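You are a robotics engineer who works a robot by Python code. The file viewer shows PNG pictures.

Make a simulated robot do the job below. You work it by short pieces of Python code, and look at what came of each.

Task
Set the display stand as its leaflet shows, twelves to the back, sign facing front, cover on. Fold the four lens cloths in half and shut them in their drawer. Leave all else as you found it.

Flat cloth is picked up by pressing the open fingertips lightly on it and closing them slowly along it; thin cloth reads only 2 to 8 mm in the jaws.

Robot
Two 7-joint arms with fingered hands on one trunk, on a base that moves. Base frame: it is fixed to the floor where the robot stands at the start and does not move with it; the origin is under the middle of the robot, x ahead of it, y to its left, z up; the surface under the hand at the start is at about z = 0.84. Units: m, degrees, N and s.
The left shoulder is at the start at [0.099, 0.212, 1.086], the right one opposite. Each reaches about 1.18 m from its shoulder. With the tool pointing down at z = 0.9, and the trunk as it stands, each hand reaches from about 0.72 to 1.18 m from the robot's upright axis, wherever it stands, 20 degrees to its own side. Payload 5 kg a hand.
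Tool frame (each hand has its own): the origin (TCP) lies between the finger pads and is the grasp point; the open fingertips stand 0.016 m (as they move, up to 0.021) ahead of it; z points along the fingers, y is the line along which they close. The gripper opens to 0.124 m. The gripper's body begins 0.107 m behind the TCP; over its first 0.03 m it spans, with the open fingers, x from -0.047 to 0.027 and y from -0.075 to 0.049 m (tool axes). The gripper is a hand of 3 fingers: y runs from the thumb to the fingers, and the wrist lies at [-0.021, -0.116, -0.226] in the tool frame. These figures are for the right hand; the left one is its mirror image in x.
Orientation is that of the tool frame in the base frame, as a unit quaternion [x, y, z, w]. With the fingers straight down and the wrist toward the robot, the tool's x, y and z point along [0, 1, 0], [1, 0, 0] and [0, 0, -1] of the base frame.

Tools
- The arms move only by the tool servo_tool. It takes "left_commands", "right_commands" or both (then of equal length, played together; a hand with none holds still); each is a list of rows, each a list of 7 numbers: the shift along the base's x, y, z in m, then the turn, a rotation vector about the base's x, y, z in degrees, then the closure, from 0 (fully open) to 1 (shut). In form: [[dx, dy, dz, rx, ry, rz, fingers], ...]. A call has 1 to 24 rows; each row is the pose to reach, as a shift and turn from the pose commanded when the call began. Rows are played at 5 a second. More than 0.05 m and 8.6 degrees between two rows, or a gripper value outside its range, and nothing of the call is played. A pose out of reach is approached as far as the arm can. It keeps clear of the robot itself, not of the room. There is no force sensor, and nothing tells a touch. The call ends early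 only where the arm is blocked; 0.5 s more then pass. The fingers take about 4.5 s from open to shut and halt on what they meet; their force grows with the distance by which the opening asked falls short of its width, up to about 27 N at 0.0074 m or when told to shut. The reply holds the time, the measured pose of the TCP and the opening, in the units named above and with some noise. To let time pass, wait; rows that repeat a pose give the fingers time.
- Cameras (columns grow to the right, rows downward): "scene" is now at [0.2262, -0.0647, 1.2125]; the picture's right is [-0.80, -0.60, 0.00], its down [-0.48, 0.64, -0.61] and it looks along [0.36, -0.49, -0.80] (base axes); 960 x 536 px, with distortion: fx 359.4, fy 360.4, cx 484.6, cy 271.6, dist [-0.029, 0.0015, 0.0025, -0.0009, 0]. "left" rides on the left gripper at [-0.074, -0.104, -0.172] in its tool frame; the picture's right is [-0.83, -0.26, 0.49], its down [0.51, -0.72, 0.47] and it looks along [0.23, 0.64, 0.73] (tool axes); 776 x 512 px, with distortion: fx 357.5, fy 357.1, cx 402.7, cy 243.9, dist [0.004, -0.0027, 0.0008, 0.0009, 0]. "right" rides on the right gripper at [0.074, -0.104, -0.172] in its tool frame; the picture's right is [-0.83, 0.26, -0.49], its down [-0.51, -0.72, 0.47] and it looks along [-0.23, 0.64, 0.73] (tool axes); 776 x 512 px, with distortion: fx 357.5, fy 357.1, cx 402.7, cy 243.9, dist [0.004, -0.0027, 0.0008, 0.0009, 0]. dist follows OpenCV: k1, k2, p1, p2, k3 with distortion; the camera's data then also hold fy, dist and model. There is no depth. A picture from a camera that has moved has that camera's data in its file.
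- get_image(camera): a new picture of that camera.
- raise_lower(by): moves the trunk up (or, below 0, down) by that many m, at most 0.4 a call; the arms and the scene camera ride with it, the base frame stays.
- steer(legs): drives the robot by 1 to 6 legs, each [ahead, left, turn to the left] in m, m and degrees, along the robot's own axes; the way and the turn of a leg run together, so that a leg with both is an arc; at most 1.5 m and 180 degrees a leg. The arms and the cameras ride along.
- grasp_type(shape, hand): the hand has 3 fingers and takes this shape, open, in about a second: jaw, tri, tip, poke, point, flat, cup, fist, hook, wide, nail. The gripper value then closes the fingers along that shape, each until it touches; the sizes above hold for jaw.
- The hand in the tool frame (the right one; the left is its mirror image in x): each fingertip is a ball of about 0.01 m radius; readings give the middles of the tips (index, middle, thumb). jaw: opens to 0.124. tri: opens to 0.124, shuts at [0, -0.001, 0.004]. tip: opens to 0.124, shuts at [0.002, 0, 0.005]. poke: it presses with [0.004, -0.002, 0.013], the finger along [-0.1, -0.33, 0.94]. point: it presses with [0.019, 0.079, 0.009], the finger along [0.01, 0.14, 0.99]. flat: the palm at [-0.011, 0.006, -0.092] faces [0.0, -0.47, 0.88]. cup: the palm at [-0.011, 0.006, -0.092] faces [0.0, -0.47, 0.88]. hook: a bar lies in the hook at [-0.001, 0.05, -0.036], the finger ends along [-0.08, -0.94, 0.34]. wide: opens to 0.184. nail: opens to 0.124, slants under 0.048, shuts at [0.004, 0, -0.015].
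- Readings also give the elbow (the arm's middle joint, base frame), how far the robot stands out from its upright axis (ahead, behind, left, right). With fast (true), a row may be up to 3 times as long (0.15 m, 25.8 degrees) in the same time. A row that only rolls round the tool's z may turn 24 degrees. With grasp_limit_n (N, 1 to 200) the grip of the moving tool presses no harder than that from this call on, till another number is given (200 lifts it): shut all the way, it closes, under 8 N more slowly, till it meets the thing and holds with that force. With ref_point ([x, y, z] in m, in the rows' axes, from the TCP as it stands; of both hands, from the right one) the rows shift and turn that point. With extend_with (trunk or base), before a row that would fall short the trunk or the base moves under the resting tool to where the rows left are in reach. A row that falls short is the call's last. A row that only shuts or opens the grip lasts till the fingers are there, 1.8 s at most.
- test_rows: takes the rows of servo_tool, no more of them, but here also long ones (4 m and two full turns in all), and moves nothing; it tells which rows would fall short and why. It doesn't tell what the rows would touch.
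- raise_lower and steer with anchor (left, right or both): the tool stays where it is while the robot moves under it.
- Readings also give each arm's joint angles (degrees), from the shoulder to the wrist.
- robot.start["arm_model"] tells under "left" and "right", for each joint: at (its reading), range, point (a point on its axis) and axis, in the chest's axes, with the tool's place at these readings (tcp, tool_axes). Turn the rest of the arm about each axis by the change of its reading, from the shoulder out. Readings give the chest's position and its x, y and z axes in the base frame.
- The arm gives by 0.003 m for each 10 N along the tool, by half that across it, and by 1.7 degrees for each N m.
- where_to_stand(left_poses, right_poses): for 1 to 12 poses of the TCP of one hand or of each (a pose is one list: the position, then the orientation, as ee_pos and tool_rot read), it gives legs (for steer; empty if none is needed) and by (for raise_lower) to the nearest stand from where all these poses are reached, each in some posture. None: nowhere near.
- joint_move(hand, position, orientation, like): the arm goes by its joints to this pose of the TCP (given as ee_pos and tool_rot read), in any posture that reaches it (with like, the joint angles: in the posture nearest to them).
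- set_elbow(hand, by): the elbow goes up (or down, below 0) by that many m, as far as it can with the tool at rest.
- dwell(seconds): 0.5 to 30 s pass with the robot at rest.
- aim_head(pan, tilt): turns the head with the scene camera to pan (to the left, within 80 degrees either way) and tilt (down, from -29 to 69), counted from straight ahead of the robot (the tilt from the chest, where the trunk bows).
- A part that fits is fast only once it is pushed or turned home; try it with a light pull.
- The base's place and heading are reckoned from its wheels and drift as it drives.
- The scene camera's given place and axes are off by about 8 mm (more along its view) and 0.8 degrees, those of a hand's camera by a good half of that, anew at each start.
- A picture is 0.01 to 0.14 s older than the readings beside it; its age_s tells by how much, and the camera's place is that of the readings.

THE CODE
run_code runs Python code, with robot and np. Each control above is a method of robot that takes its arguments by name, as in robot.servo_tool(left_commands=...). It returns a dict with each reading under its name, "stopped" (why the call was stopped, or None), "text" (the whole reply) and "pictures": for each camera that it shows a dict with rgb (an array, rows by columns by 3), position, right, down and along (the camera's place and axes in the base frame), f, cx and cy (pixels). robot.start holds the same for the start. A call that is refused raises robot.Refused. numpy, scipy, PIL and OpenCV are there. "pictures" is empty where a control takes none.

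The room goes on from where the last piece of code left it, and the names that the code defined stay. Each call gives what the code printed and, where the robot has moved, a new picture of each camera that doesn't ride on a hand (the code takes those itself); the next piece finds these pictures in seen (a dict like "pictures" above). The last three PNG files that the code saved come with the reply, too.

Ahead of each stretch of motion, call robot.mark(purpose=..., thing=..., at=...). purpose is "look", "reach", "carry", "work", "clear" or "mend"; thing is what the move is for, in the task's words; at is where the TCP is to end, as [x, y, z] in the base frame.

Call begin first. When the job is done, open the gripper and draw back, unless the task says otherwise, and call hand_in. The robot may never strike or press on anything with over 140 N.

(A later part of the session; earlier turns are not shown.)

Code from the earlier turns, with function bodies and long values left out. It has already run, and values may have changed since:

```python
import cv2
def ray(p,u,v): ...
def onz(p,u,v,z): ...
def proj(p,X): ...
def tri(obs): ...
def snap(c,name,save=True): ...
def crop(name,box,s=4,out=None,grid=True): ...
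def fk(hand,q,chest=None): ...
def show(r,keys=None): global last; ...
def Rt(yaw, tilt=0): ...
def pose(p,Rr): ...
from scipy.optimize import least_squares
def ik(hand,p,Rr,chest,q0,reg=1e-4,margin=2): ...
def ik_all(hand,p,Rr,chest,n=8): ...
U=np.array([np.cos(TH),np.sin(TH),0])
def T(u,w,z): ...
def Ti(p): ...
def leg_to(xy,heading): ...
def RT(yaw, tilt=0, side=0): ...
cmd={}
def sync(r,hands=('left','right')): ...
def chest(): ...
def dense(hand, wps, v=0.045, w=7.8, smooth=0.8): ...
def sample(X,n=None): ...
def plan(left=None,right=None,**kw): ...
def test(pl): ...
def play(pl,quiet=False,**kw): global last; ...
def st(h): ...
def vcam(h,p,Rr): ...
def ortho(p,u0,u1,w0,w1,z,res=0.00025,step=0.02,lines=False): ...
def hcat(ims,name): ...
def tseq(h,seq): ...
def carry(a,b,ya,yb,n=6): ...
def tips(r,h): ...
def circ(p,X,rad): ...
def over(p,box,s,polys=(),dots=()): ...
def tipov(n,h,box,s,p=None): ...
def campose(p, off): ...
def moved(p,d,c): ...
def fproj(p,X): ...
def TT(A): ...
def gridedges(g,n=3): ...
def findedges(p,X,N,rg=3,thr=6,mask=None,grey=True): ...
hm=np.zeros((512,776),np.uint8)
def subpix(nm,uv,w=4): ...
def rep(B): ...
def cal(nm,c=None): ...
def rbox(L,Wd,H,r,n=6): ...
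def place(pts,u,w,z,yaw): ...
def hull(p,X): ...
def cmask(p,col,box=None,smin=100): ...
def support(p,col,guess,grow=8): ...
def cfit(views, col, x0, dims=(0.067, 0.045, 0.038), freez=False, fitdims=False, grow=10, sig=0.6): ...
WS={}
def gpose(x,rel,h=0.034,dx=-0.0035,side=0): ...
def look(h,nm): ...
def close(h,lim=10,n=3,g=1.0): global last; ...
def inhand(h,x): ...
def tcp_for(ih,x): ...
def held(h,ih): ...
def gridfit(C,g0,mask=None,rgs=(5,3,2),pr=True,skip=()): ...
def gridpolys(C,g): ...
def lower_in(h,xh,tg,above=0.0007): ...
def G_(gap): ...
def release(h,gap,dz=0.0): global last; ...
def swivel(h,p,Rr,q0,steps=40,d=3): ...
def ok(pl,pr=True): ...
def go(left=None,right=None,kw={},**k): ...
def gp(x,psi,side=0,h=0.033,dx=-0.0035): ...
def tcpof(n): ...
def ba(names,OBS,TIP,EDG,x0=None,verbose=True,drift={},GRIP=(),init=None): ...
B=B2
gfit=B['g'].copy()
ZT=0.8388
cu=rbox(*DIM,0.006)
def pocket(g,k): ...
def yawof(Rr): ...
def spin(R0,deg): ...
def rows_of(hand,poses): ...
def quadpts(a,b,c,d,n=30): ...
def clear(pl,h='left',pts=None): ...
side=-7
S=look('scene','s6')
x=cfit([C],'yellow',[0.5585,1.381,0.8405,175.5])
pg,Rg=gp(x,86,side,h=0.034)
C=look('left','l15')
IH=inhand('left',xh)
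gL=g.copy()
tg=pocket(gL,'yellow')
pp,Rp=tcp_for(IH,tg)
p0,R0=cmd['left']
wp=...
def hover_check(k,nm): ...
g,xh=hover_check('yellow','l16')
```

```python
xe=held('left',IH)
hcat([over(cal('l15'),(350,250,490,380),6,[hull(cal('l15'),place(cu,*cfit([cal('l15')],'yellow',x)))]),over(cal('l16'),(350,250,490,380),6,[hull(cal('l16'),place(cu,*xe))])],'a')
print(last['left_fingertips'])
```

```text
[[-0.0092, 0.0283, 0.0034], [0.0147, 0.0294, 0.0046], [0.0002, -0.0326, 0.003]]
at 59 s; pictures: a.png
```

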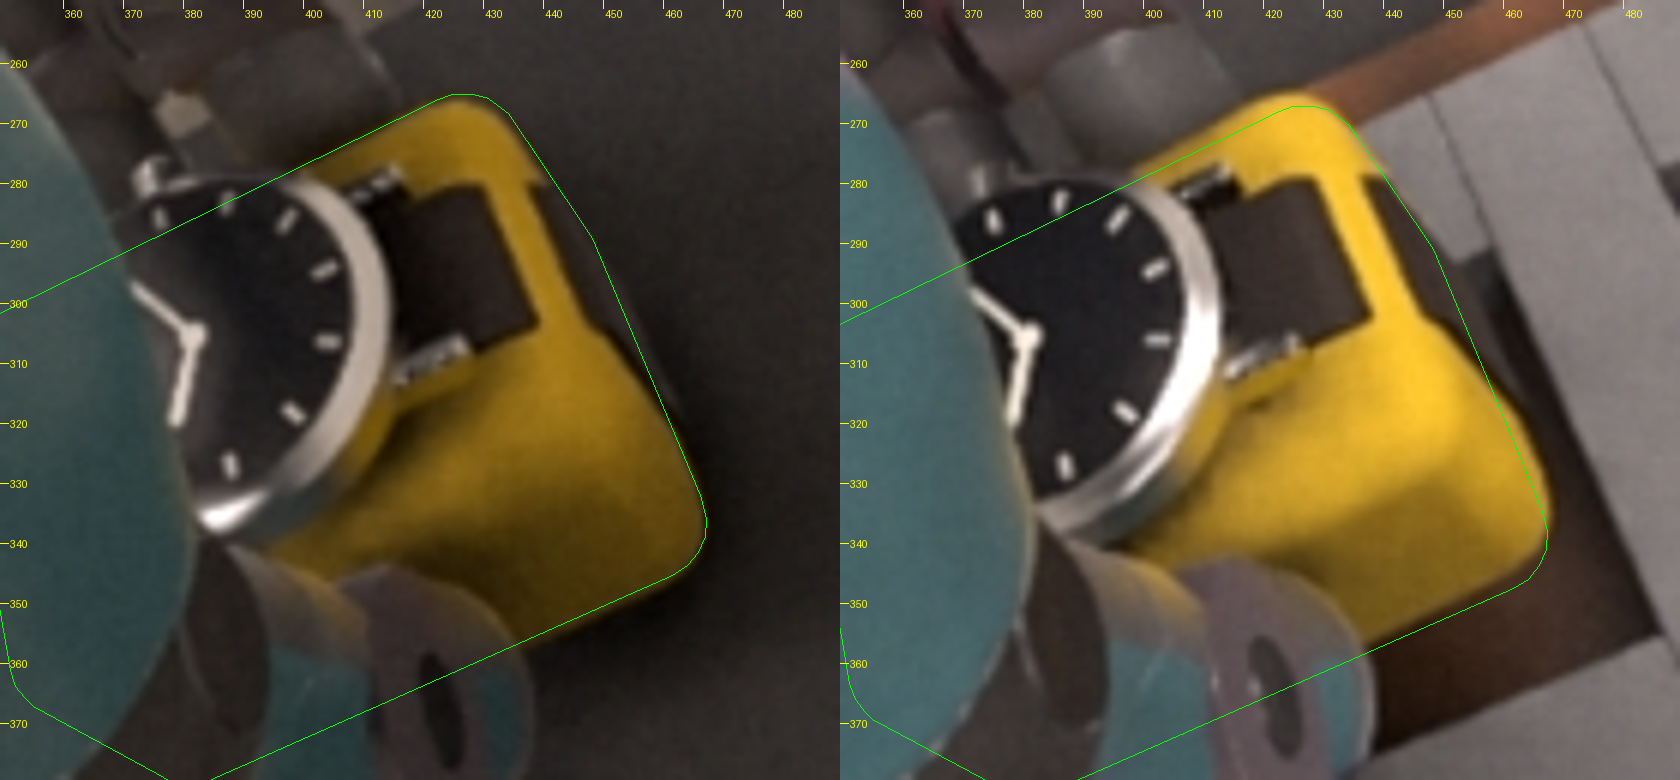

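```python
def seat(k,g,xh,tipext=0.0195,gap=0.054):
    tg=pocket(g,k);tipz=last['left_ee_pos'][2]-tipext
    ab=max(0.0005,(xh[2]-tg[2])-(tipz-g[3]));print('above',ab)
    lower_in('left',xh,tg,ab)
    C=look('left','tmp1');a=over(C,(320,220,560,500),3,gridpolys(C,g)+[hull(C,place(cu,*held('left',IH)))])
    assert last['left_ee_pos'][2]-cmd['left'][0][2]<0.0045
    robot.mark(purpose='clear',thing=k+' watch',at=(cmd['left'][0]+[0,0,0.05]).tolist())
    release('left',gap);st('left')
    C=look('left','tmp2');hcat([a,over(C,(320,220,560,500),3,gridpolys(C,g)+[hull(C,place(cu,*tg))])],'a')
seat('yellow',g,np.r_[0.258,0.7213,xh[2],0.8],0.021)
S=cal('s6')
over(S,(305,335,545,505),6).save('b.png')
over(cal('l8'),(250,40,560,300),4).save('c.png')
```

```text
above 0.003422178005012877
shift [-0.0001  0.0014  0.    ] dz -0.0250 dyaw -1.1
left t 59.8 T [0.255  0.7228 0.8965] cmd [0.2546 0.7235 0.8963] yaw -91.3 rot err 0.1 gap 0.041 q [102.0, 0.8, -102.6, 76.2, 105.8, -42.5, -23.2] elb [0.1754 1.2458 1.23  ]
 release t 61.1 gap 0.0547 [[-0.009, 0.0362, 0.0048], [0.0157, 0.0365, 0.0037], [-0.0003, -0.0394, 0.003]]
left t 61.1 T [0.2547 0.7229 0.8962] cmd [0.2546 0.7235 0.8963] yaw -91.3 rot err 0.1 gap 0.0547 q [102.0, 0.8, -102.6, 76.2, 105.8, -42.5, -23.2] elb [0.1754 1.2458 1.23  ]
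at 61 s; pictures: scene, a.png, b.png, c.png
```

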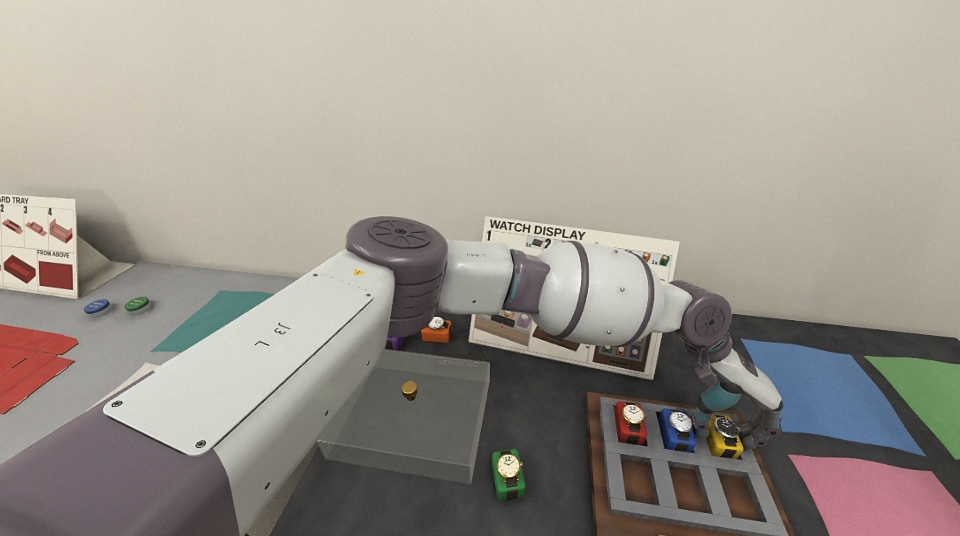

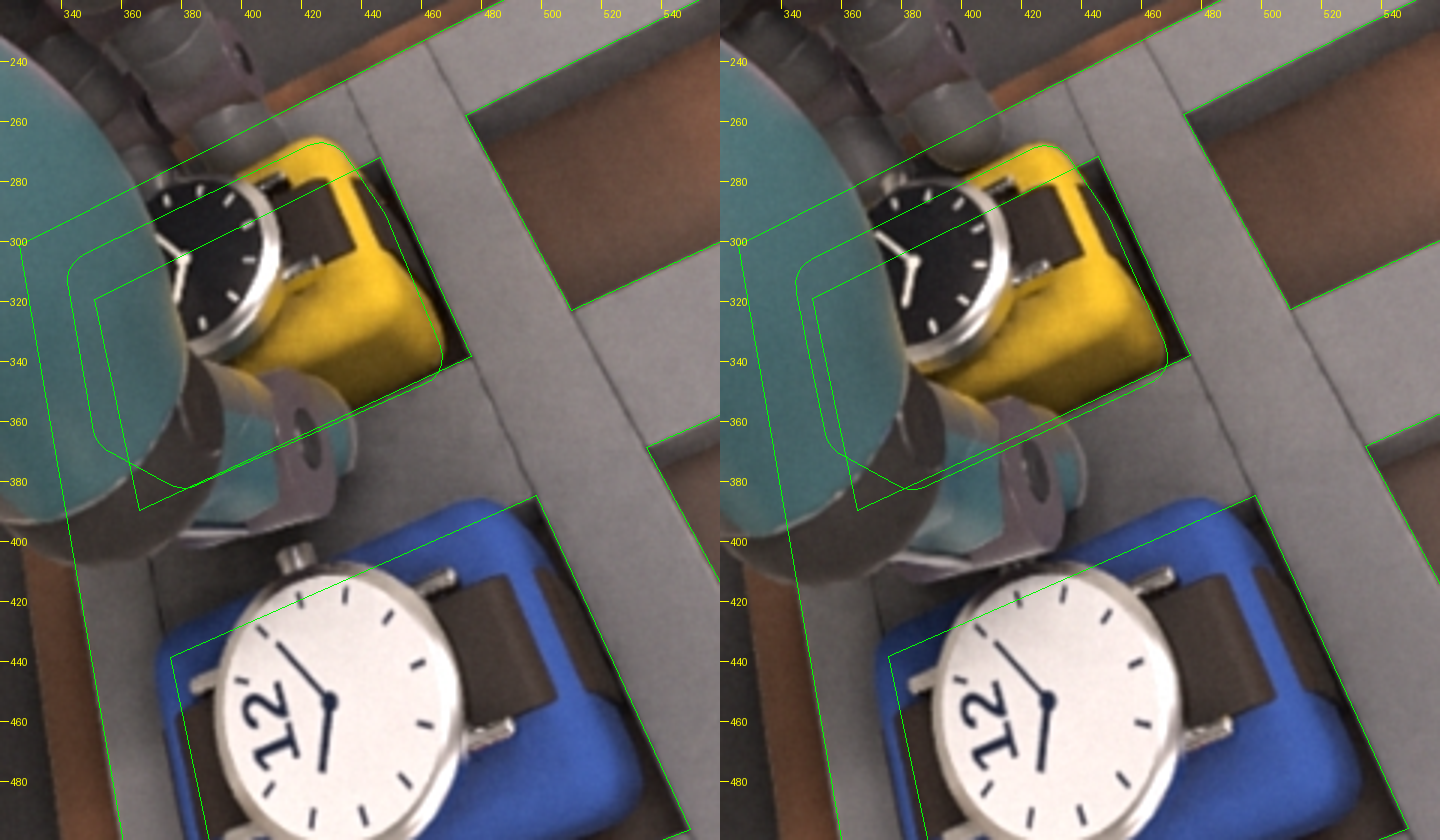

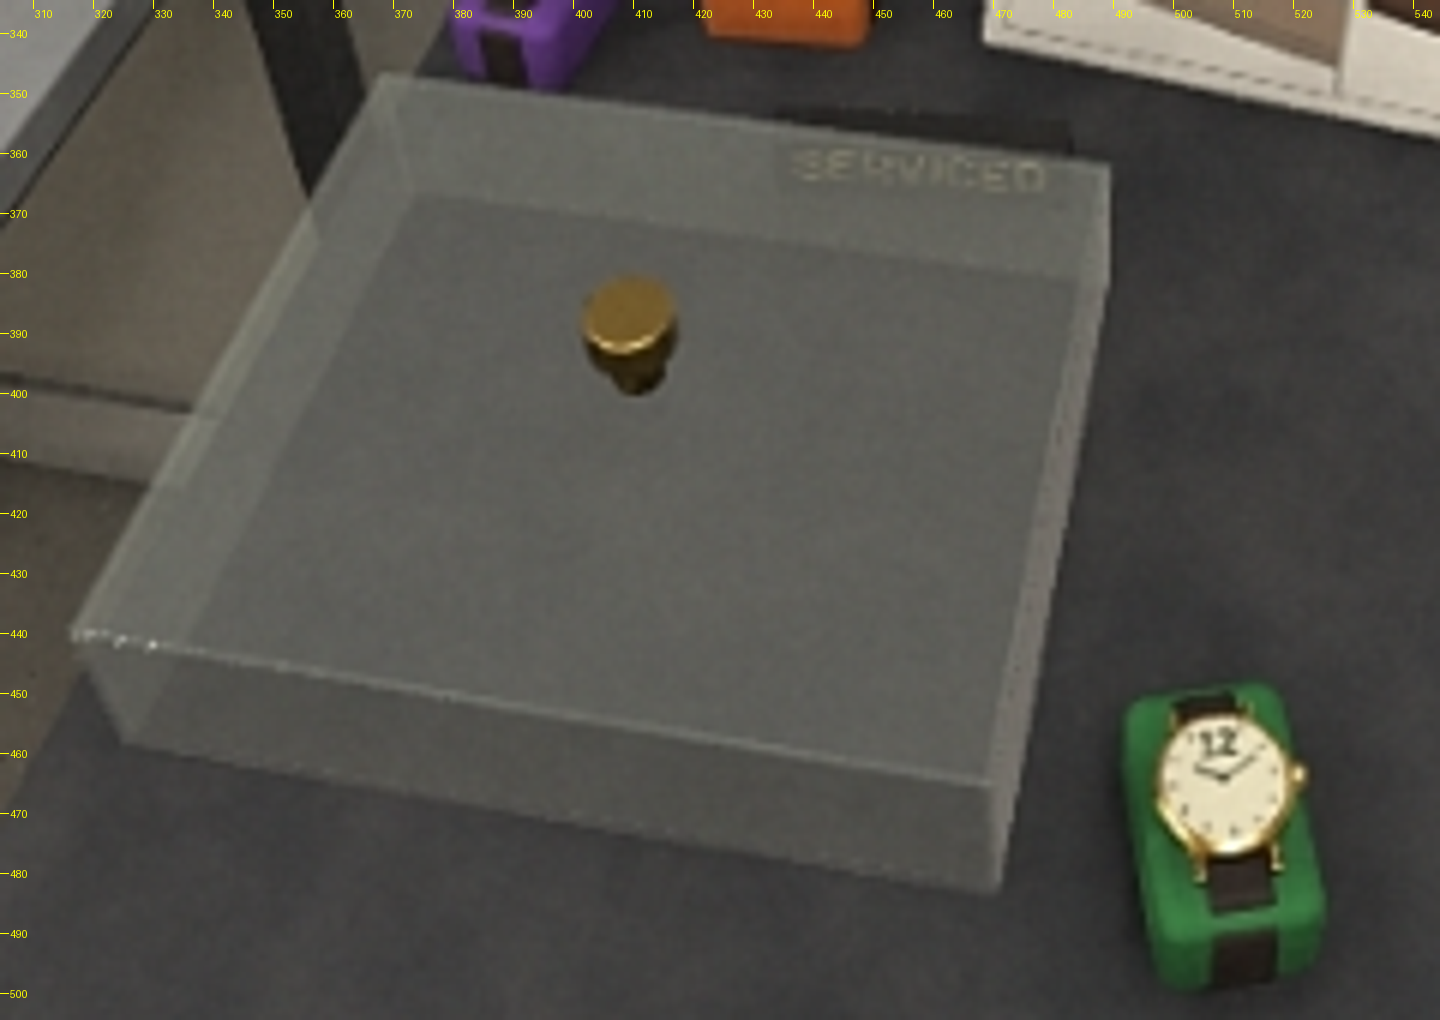

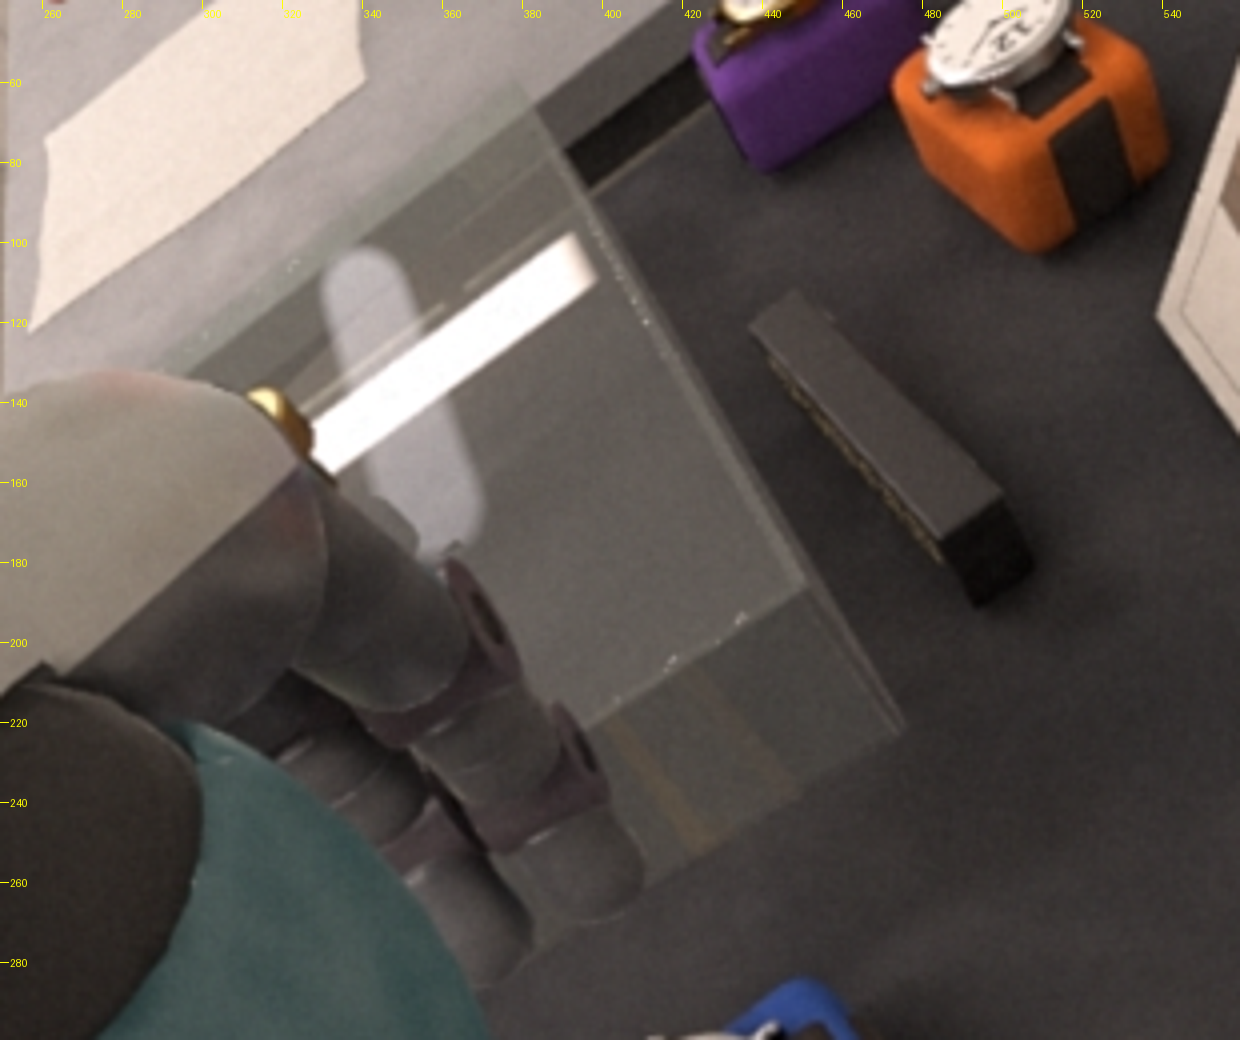

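```python
def boxpts(x,z0):
    u,w,yaw,L,Wd,H=x
    return {a+b+c:place(np.array([[sa*L/2,sb*Wd/2,hz]]),u,w,z0,yaw)[0] for a,sa in(('B',1),('F',-1)) for b,sb in(('L',1),('R',-1)) for c,hz in(('t',H),('b',0))}
def boxfit(obs,x0,z0,fix=None):
    def res(x):
        bp=boxpts(x*[1,1,100,1,1,1],z0);o=[fproj(C,bp[k])[0]-uv for C,k,uv in obs]
        return np.concatenate(o+([(x[3:]-fix)*1e4] if fix is not None else []))
    s=least_squares(res,np.array(x0)/[1,1,100,1,1,1],x_scale=0.01);print(s.fun.round(1));return s.x*[1,1,100,1,1,1]
S=cal('s6');L8=B['C']['l8']
COV=boxfit([(S,'BLt',(368,346.7)),(S,'BRt',(489.7,361.8)),(S,'FLt',(316.2,439.8)),(S,'FRt',(469.5,465)),(S,'FLb',(325.2,458.3)),(S,'FRb',(471.2,483.2)),(S,'BRb',(489.5,381.7)),(L8,'BRb',(476,221.8)),(L8,'BRt',(451,186)),(L8,'BLt',(378.3,59.5))],[0.235,1.286,0,0.21,0.27,0.07],ZT);print(COV.round(4))
SG=boxfit([(L8,'FLt',(437,121.3)),(L8,'BLt',(448.8,111.8)),(L8,'FRt',(485.8,174.8)),(L8,'BRt',(500.5,163.3)),(L8,'FRb',(494,191.5)),(L8,'BRb',(508,181)),(S,'BRt',(482.7,354.5))],[0.37,1.23,0,0.016,0.1,0.03],ZT);print(SG.round(4))
print({k:Ti(v) for k,v in boxpts(COV,ZT).items()},WS['green'])
print(tseq('left',[(0.255,0.723,0.96,-91),(0.3,1.1,1.0,-120),(0.452,1.30,0.95,-176),(0.452,1.30,0.874,-176),(0.452,1.30,0.97,-176),(0.25,1.1,1.0,-130),(0.162,0.801,0.95,-90),(0.162,0.801,0.89,-90)]))
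print(tseq('left',[(0.255,0.723,0.96,-91),(0.148,1.093,0.95,-73),(0.148,1.093,0.874,-73),(0.148,1.093,0.95,-73),(0.162,0.88,0.95,-90),(0.162,0.88,0.89,-90)]))
```

```text
[-0.1  0.3  0.   0.5 -0.3 -0.3  0.6  0.4  0.1 -0.3 -0.2  0.1 -0.1 -0.5
  0.1  0.5 -0.2 -0.9  0.3  0.5]
[0.2328 1.2856 0.2329 0.2125 0.2663 0.0608]
[-0.1 -0.   0.1  0.1 -0.5 -0.3 -0.1  0.2  0.3 -0.2  0.6  0.1 -0.2  0.7]
[0.3725 1.2298 5.3761 0.0164 0.11   0.0269]
{'BLt': array([0.3385, 1.4192, 0.8996]), 'BLb': array([0.3385, 1.4192, 0.8388]), 'BRt': array([0.3396, 1.1529, 0.8996]), 'BRb': array([0.3396, 1.1529, 0.8388]), 'FLt': array([0.126 , 1.4183, 0.8996]), 'FLb': array([0.126 , 1.4183, 0.8388]), 'FRt': array([0.1271, 1.1521, 0.8996]), 'FRb': array([0.1271, 1.1521, 0.8388])} [ 0.14704216  1.09225725  0.83879061 16.81566903]
every row is in reach
every row is in reach
at 61 s; pictures: scene
```

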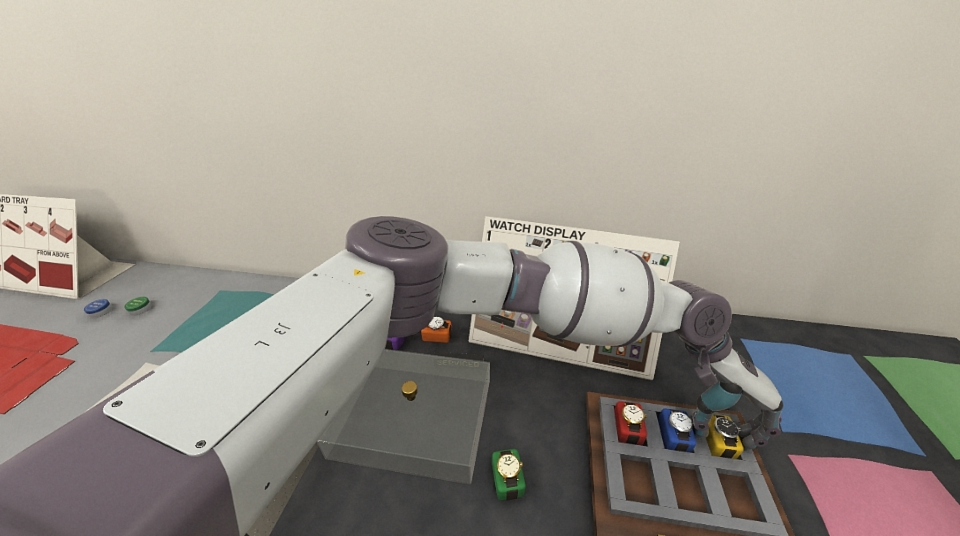

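```python
x=WS['green'];pg,Rg=gp(x,x[3]-90,0,h=0.035,dx=-0.009);p0,R0=cmd['left']
robot.mark(purpose='reach',thing='green watch',at=pg.tolist())
go(left=[dict(p=p0+[0,0,0.055],v=0.022),dict(p=T(0.18,0.98,0.965),R=Rg,g=G_(0.056)),dict(p=pg+[0,0,0.07]),dict(p=pg+[0,0,0.048],v=0.025)])
C=look('left','l17');x=cfit([C],'green',WS['green']);print(x.round(4))
bp=boxpts(COV,ZT)
over(C,(300,200,620,512),3,[hull(C,place(cu,*x))]+[circ(C,X,0.009) for X in tips(last,'left')]+[fproj(C,np.array([bp[k] for k in('FRb','FRt','FLt')])),fproj(C,np.array([bp['FRt'],bp['FRt']+0.05*U]))]).save('a.png')
```

```text
left t 64.4 T [0.1387 1.0889 0.9211] cmd [0.1384 1.0897 0.9218] yaw -73.1 rot err 0.3 gap 0.0558 q [116.1, 47.2, -121.0, 129.6, 62.6, -31.0, 20.2] elb [0.0502 1.6051 1.3259]
[ 0.1491  1.0905  0.8388 16.7695]
at 64 s; pictures: scene, a.png
```

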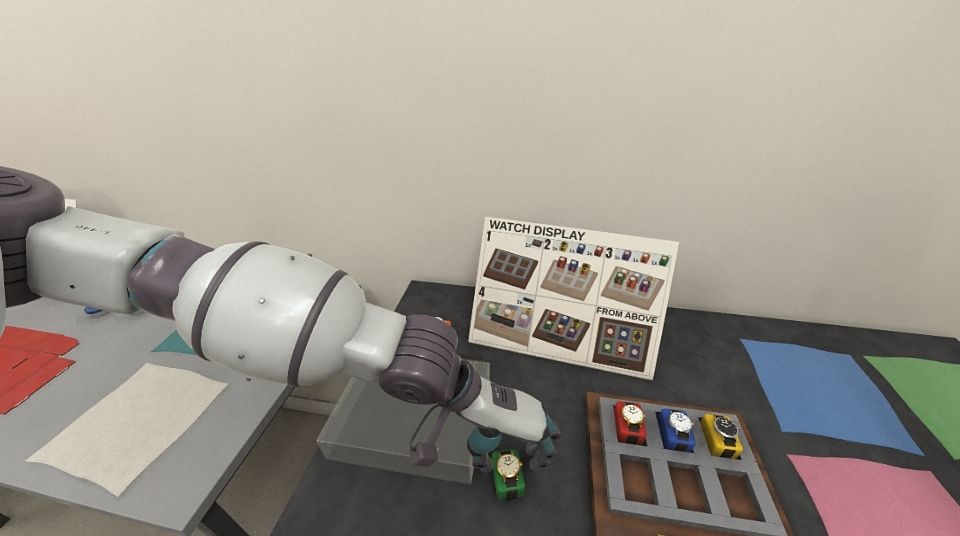

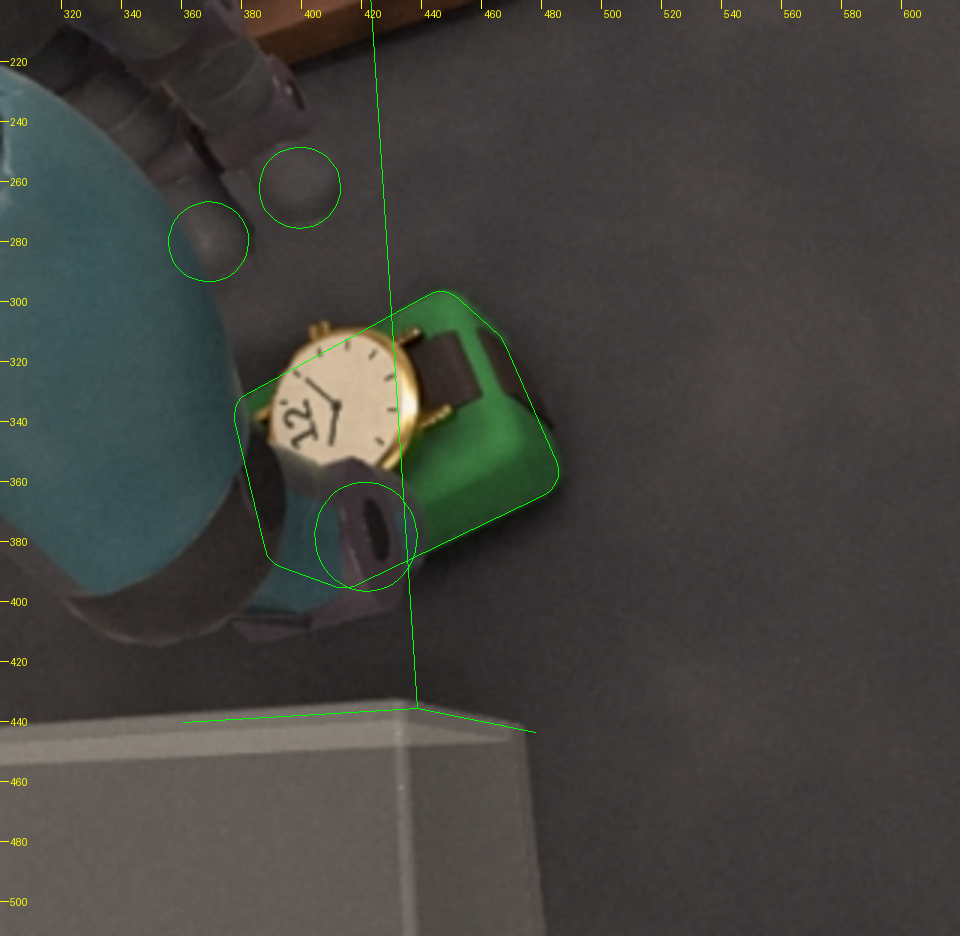

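```python
pg,Rg=gp(x,x[3]-90,0,h=0.035,dx=-0.009);pg=pg+Rg.apply([0,0.001,0])
go(left=[dict(p=pg,R=Rg,v=0.018)])
r=close('left',10,1)
assert 0.037<last['left_finger_gap']<0.046
C=look('left','l18');xh=cfit([C],'green',x);print(xh.round(4));IH=inhand('left',xh);print(IH[0])
over(C,(300,200,620,512),3,[hull(C,place(cu,*xh))]+[circ(C,X,0.009) for X in tips(last,'left')]).save('b.png')
gL=g.copy();tg=pocket(gL,'green');pp,Rp=tcp_for(IH,tg);p0,R0=cmd['left']
robot.mark(purpose='carry',thing='green watch',at=pp.tolist())
go(left=[dict(p=p0+[0,0,0.075],v=0.028),dict(p=pp+[0,0,0.06],R=Rp),dict(p=pp+[0,0,0.028],v=0.022)])
g,xh=hover_check('green','l19')
```

```text
left t 65.8 T [0.1403 1.0865 0.874 ] cmd [0.1407 1.0869 0.8738] yaw -73.1 rot err 0.3 gap 0.0558 q [111.2, 45.8, -121.4, 126.8, 56.4, -29.6, 22.3] elb [0.0592 1.5962 1.2941]
 close t 67.4 gap 0.0418 [[-0.0077, 0.0273, 0.0037], [0.0147, 0.0273, 0.0036], [-0.0004, -0.0341, 0.0029]]
[ 0.1488  1.0904  0.8387 17.7127]
[ 0.00931997 -0.00145336  0.03482912]
left t 70.1 T [0.1538 0.8774 0.9221] cmd [0.1542 0.8784 0.9225] yaw -91.1 rot err 0.0 gap 0.0407 q [115.5, 18.4, -116.5, 112.0, 82.4, -27.8, 4.6] elb [0.1671 1.3947 1.3361]
grid [ 0.2122  0.8037 -0.006   0.8745] n 43 med err 0.21
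[ 0.1631  0.8785  0.8873 -0.347 ] [ 0.1631  0.8797  0.8873 -0.161 ] [ 0.1651  0.8821  0.8585 -0.3415]
at 70 s; pictures: scene, b.png, a.png
```

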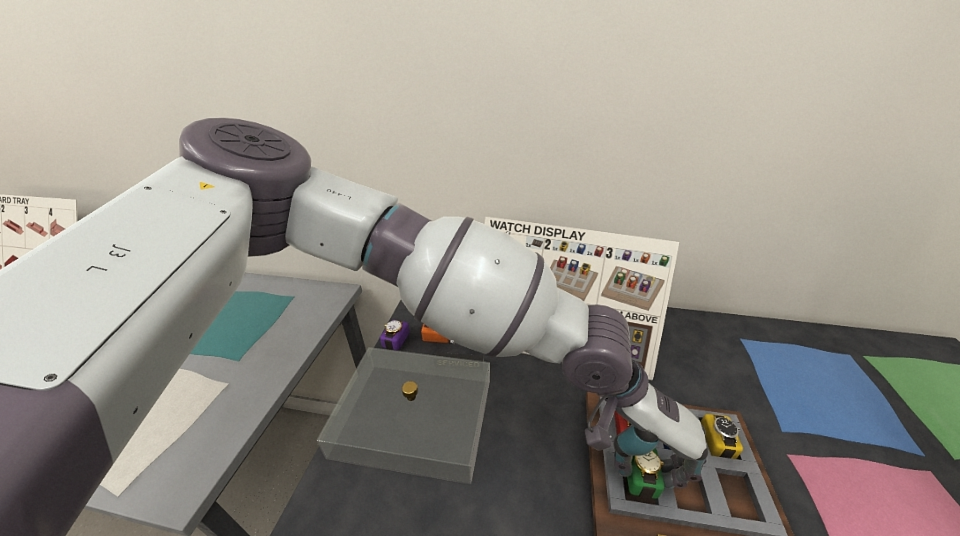

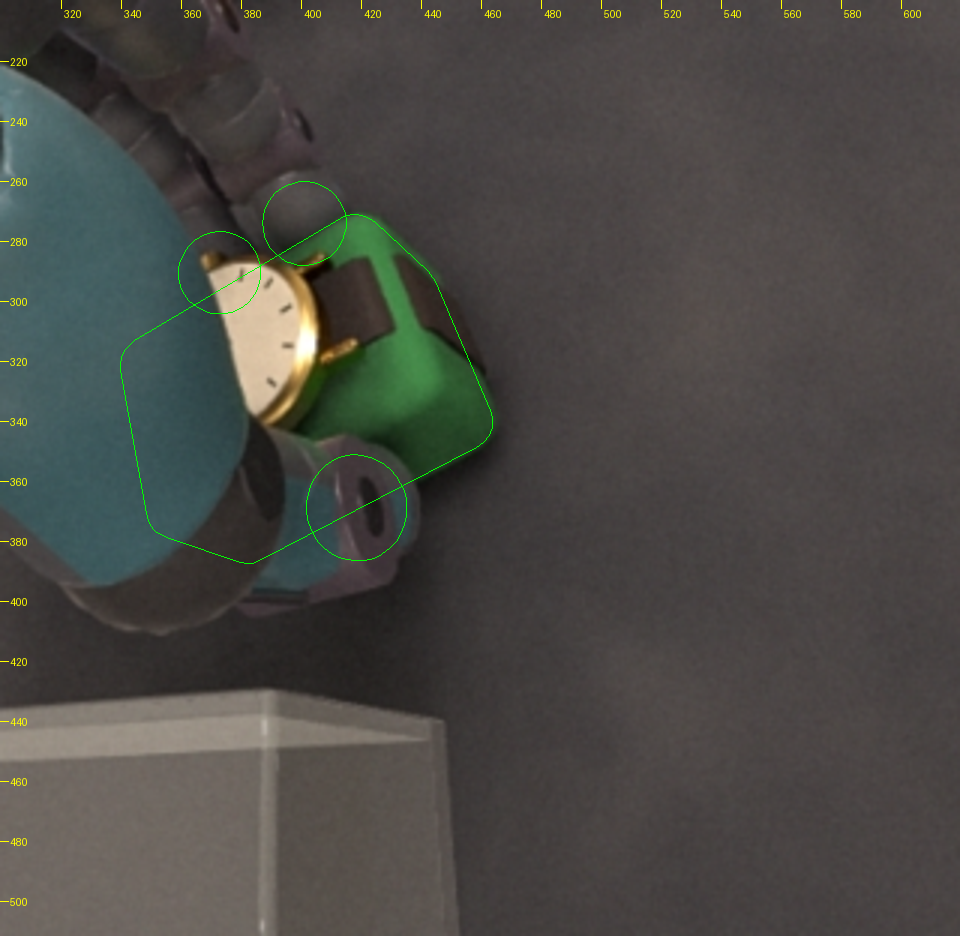

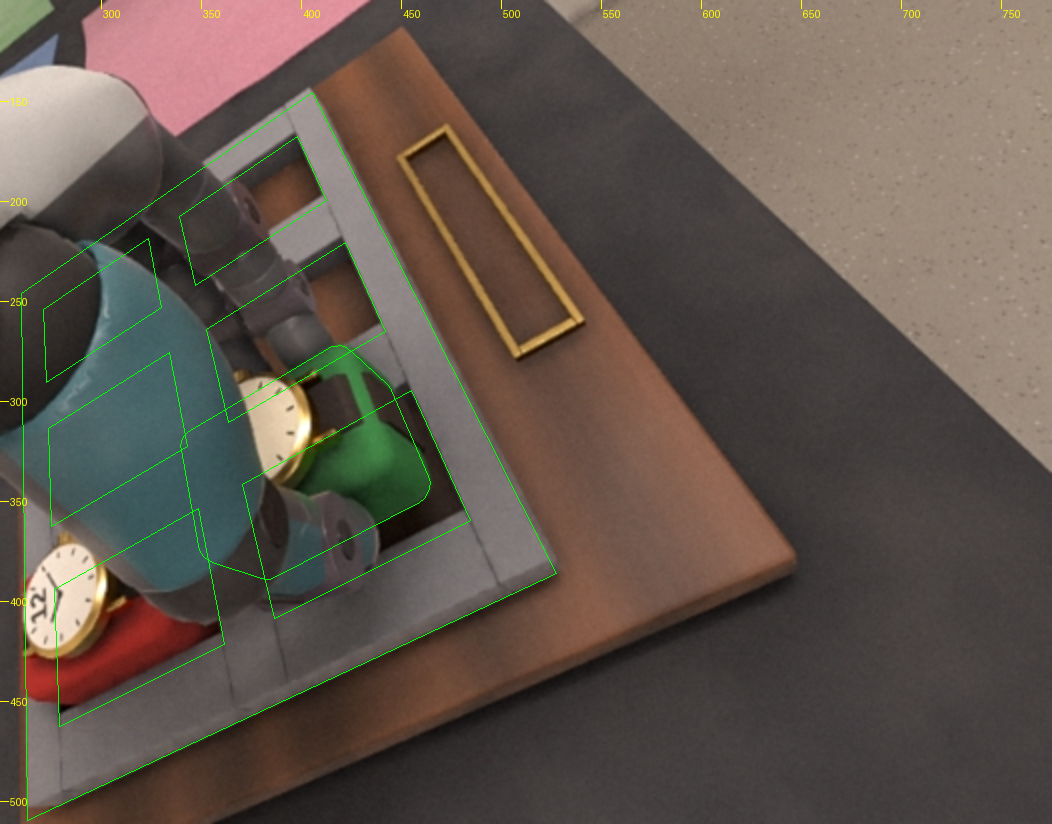

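```python
C=cal('l19');m=hm.copy()
e=fproj(C,place(np.array([[0.11,0.127,0],[-0.11,0.127,0]]),g[0],g[1],g[3],0));cv2.line(m,tuple(e[0].round().astype(int)),tuple(e[1].round().astype(int)),1,24)
g2=gridfit(C,g,m,rgs=(3,2));print(pocket(g2,'green').round(4))
over(C,(380,130,560,430),4,gridpolys(C,g2)).save('a.png')
```

```text
grid [ 0.2122  0.8    -0.0055  0.8749] n 39 med err 0.31
[ 0.1649  0.8784  0.8589 -0.3132]
at 70 s; pictures: a.png
```

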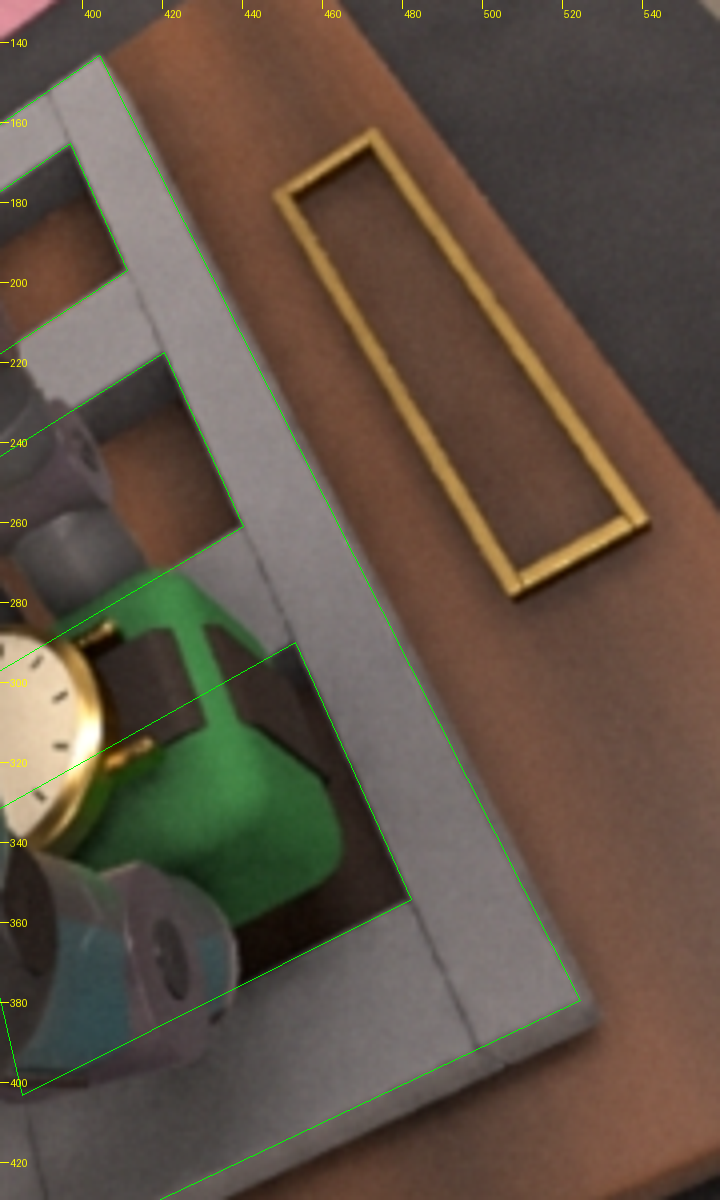

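```python
def gridfit(C,g0,mask=None,rgs=(5,3,2),pr=True):
    g=g0.copy()
    for rg in rgs:
        GX,GN=gridedges(g,5);E=findedges(C,GX,GN,rg=rg,mask=mask);i=E[:,0].astype(int)
        E=E[~((i>=120)&(((C['position']-GX[i])*GN[i]).sum(1)>0))]
        def res(x):
            gg=g.copy();gg[:4]=x;GX,_=gridedges(gg,5)
            e=((fproj(C,GX[E[:,0].astype(int)])-E[:,1:3])*E[:,3:5]).sum(1)/0.5
            return np.r_[np.sign(e)*np.sqrt(np.log1p(e*e)),(x-g0[:4])/[.01,.01,.005,.0015]]
        s=least_squares(res,g[:4],x_scale=0.001);g[:4]=s.x
    if pr:print('grid',g[:4].round(4),'n',len(E),'med err',np.median(np.abs(s.fun[:-4])).round(2))
    return g
g=g2;gL=g2.copy()
robot.mark(purpose='carry',thing='green watch',at=(cmd['left'][0]-[0,0,0.028]).tolist())
seat('green',g,xh,0.0195,0.055)
x=WS['orange'];print(x);pg,Rg=gp(x,x[3]-90,0,h=0.035);p0,R0=cmd['left']
wp=[dict(p=p0+[0,0,0.06],v=0.022),dict(p=T(0.27,1.15,0.99),R=RT(-125),g=G_(0.062)),dict(p=pg+[0,0,0.09],R=Rg),dict(p=pg+[0,0,0.044],v=0.025)]
pl=plan(left=wp+[dict(p=pg)]);print(clear(pl),ok(pl))
```

```text
above 0.0006720249911020826
shift [ 0.0018 -0.0012  0.    ] dz -0.0277 dyaw -0.2
left t 71.4 T [0.1561 0.8766 0.896 ] cmd [0.1561 0.8772 0.8947] yaw -91.1 rot err 0.1 gap 0.0407 q [114.0, 17.6, -117.8, 110.5, 80.2, -26.5, 5.0] elb [0.1686 1.3889 1.3188]
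 release t 72.6 gap 0.0547 [[-0.0082, 0.0359, 0.005], [0.0154, 0.0367, 0.0043], [0.0005, -0.0407, 0.0041]]
left t 72.6 T [0.1562 0.8766 0.8945] cmd [0.1561 0.8772 0.8947] yaw -91.1 rot err 0.1 gap 0.0547 q [113.9, 17.6, -117.9, 110.5, 80.0, -26.5, 5.1] elb [0.1696 1.3895 1.3179]
[  0.45311716   1.30210575   0.83888957 -85.14081332]
(np.float64(0.025), 'row', 20, 'sphere', 0) True
at 73 s; pictures: scene, a.png
```

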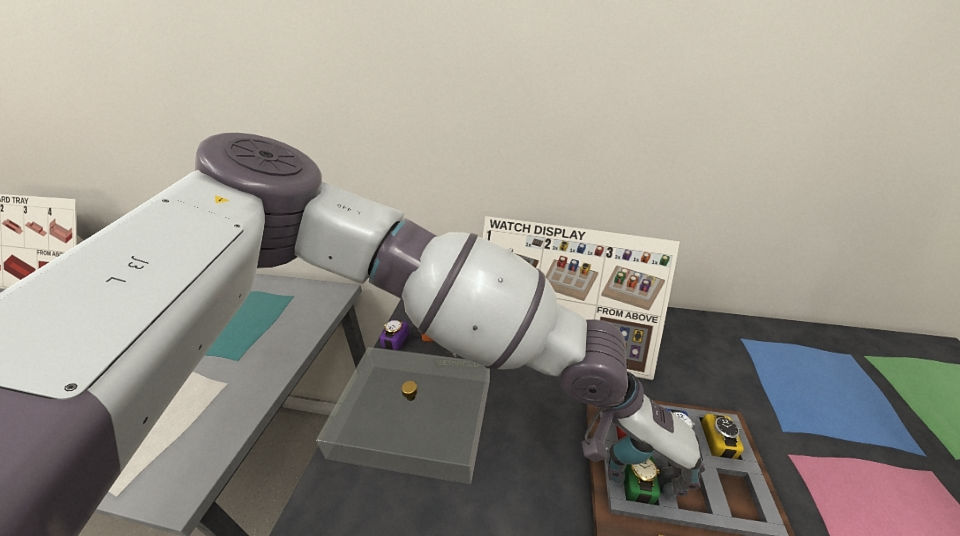

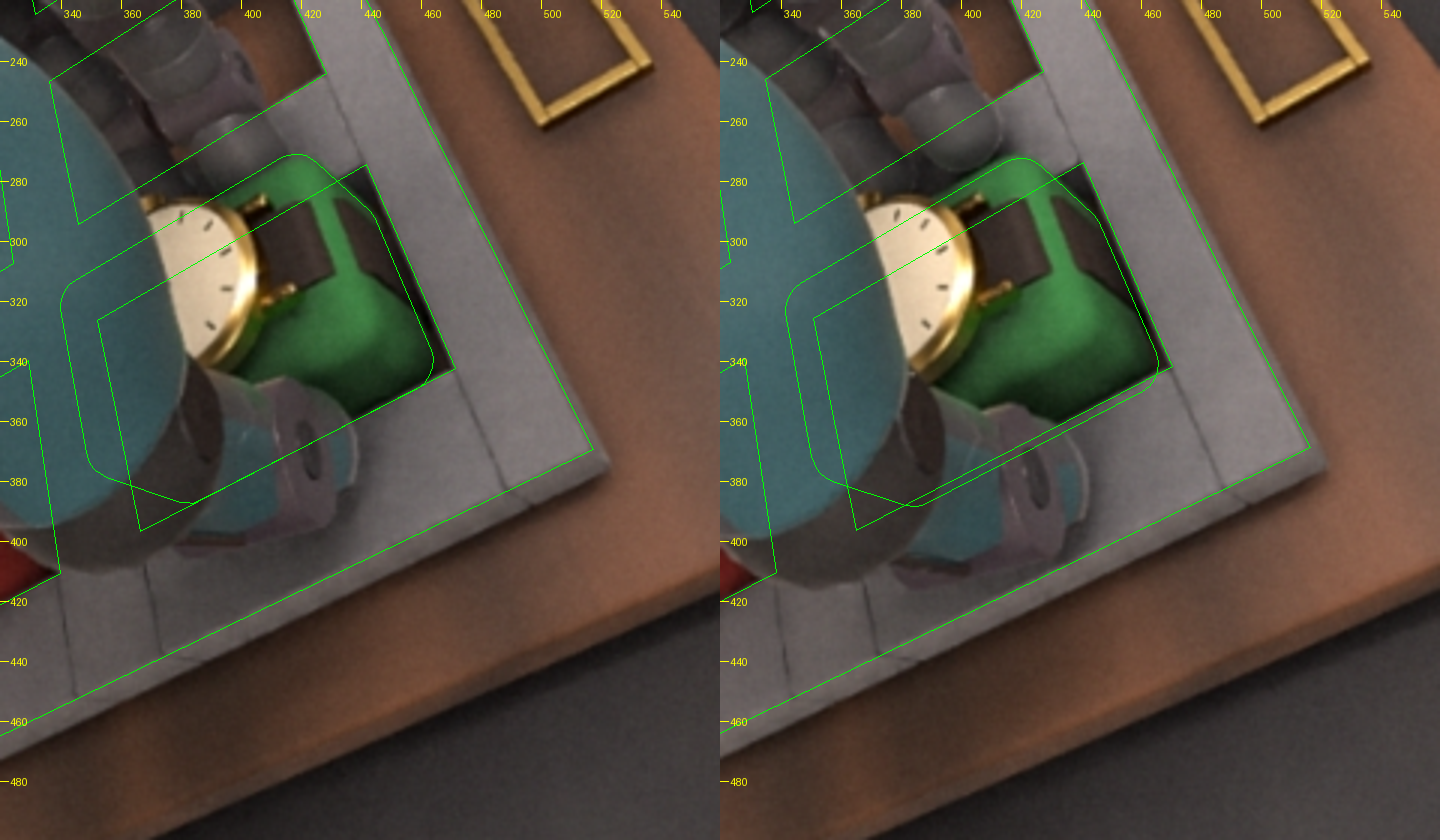

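```python
side=3
pg,Rg=gp(x,x[3]-90,side,h=0.035)
robot.mark(purpose='reach',thing='orange watch',at=pg.tolist())
go(left=[dict(p=p0+[0,0,0.06],v=0.022),dict(p=T(0.27,1.15,0.99),R=RT(-125),g=G_(0.062)),dict(p=pg+[0,0,0.09],R=Rg),dict(p=pg+[0,0,0.044],v=0.025)])
C=look('left','l20');x=cfit([C],'orange',WS['orange']);print(x.round(4))
over(C,(250,150,776,512),2,[hull(C,place(cu,*x))]+[circ(C,X,0.009) for X in tips(last,'left')]).save('a.png')
```

```text
left t 77.0 T [0.4524 1.3052 0.9184] cmd [0.4528 1.3056 0.9179] yaw 184.9 rot err 0.2 gap 0.0605 q [104.2, 22.3, -102.9, 43.1, 115.7, -108.1, -154.8] elb [0.1562 1.4241 1.251 ]
[  0.4495   1.3006   0.8389 -85.5023]
at 77 s; pictures: scene, a.png
```

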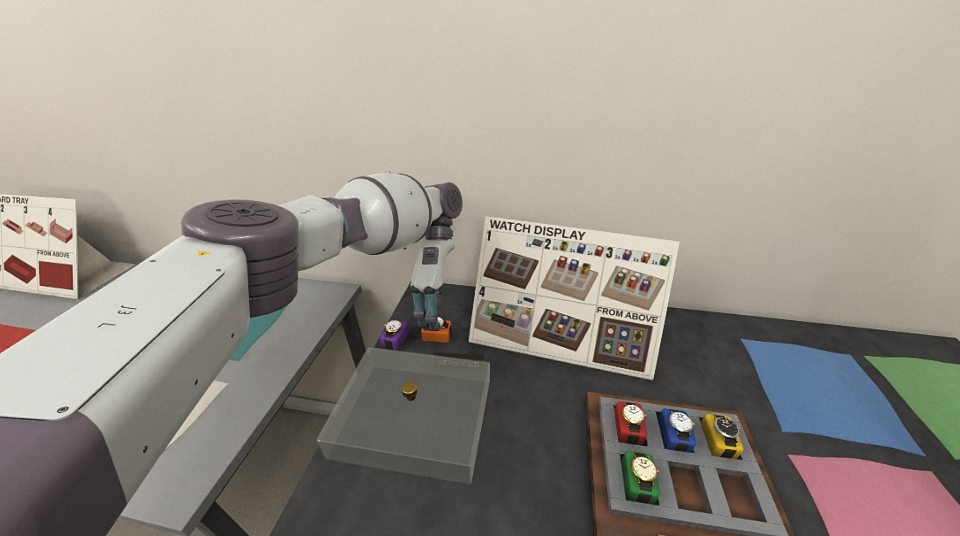

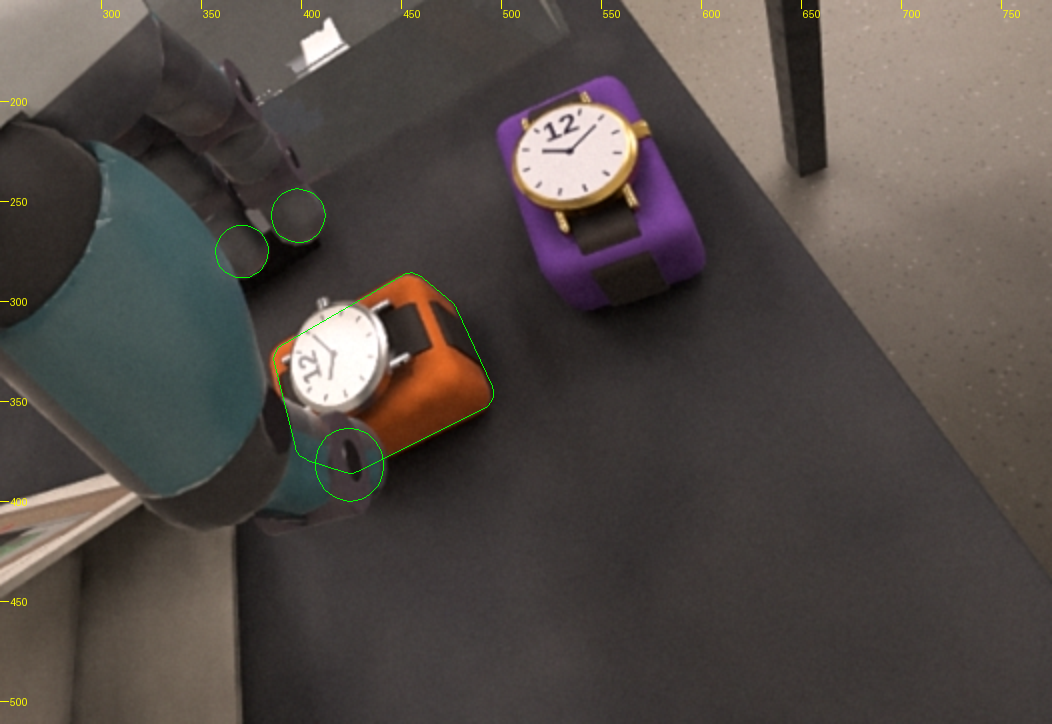

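```python
x=cfit([C],'orange',[0.451,1.301,0.841,-85.5]);print(x.round(4))
pg,Rg=gp(x,x[3]-90,side,h=0.034)
go(left=[dict(p=pg,R=Rg,v=0.02)])
r=close('left',10,1)
assert 0.037<last['left_finger_gap']<0.046
C=look('left','l21');xh=cfit([C],'orange',x);print(xh.round(4));IH=inhand('left',xh);print(IH[0])
over(C,(300,200,620,512),3,[hull(C,place(cu,*xh))]+[circ(C,X,0.009) for X in tips(last,'left')]).save('b.png')
tg=pocket(gL,'orange');pp,Rp=tcp_for(IH,tg);p0,R0=cmd['left']
robot.mark(purpose='carry',thing='orange watch',at=pp.tolist())
wp=[dict(p=p0+[0,0,0.095],v=0.03),dict(p=T(0.27,1.15,0.995),R=spin(R0,50)),dict(p=pp+[0,0,0.09],R=Rp),dict(p=pp+[0,0,0.028],v=0.022)]
print(clear(plan(left=wp)));go(left=wp)
gfit=gL.copy()
g,xh=hover_check('orange','l22')
```

```text
[  0.4503   1.301    0.841  -86.055 ]
left t 78.3 T [0.4499 1.3038 0.8751] cmd [0.4501 1.3045 0.875 ] yaw 184.3 rot err 0.4 gap 0.0605 q [101.6, 20.7, -104.6, 40.4, 115.4, -105.7, -157.5] elb [0.1572 1.4107 1.229 ]
 close t 79.6 gap 0.0425 [[-0.0083, 0.0279, 0.0054], [0.0155, 0.0279, 0.0052], [-0.0002, -0.0362, 0.0045]]
[  0.4515   1.3012   0.841  -87.1706]
[ 0.00089862 -0.00135285  0.0343709 ]
(np.float64(0.036), 'row', 0, 'sphere', 0)
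left t 84.8 T [0.1616 0.7984 0.9213] cmd [0.1618 0.7989 0.9211] yaw -89.0 rot err 0.2 gap 0.0403 q [117.1, 7.9, -117.2, 106.2, 73.6, -27.3, 18.6] elb [0.1793 1.3087 1.349 ]
grid [ 0.2125  0.7997 -0.0046  0.8755] n 35 med err 0.23
[ 0.1645  0.7998  0.887  -0.3356] [ 0.138   0.7999  0.887  -0.8823] [ 0.1649  0.7999  0.8595 -0.2656]
at 85 s; pictures: scene, b.png, a.png
```

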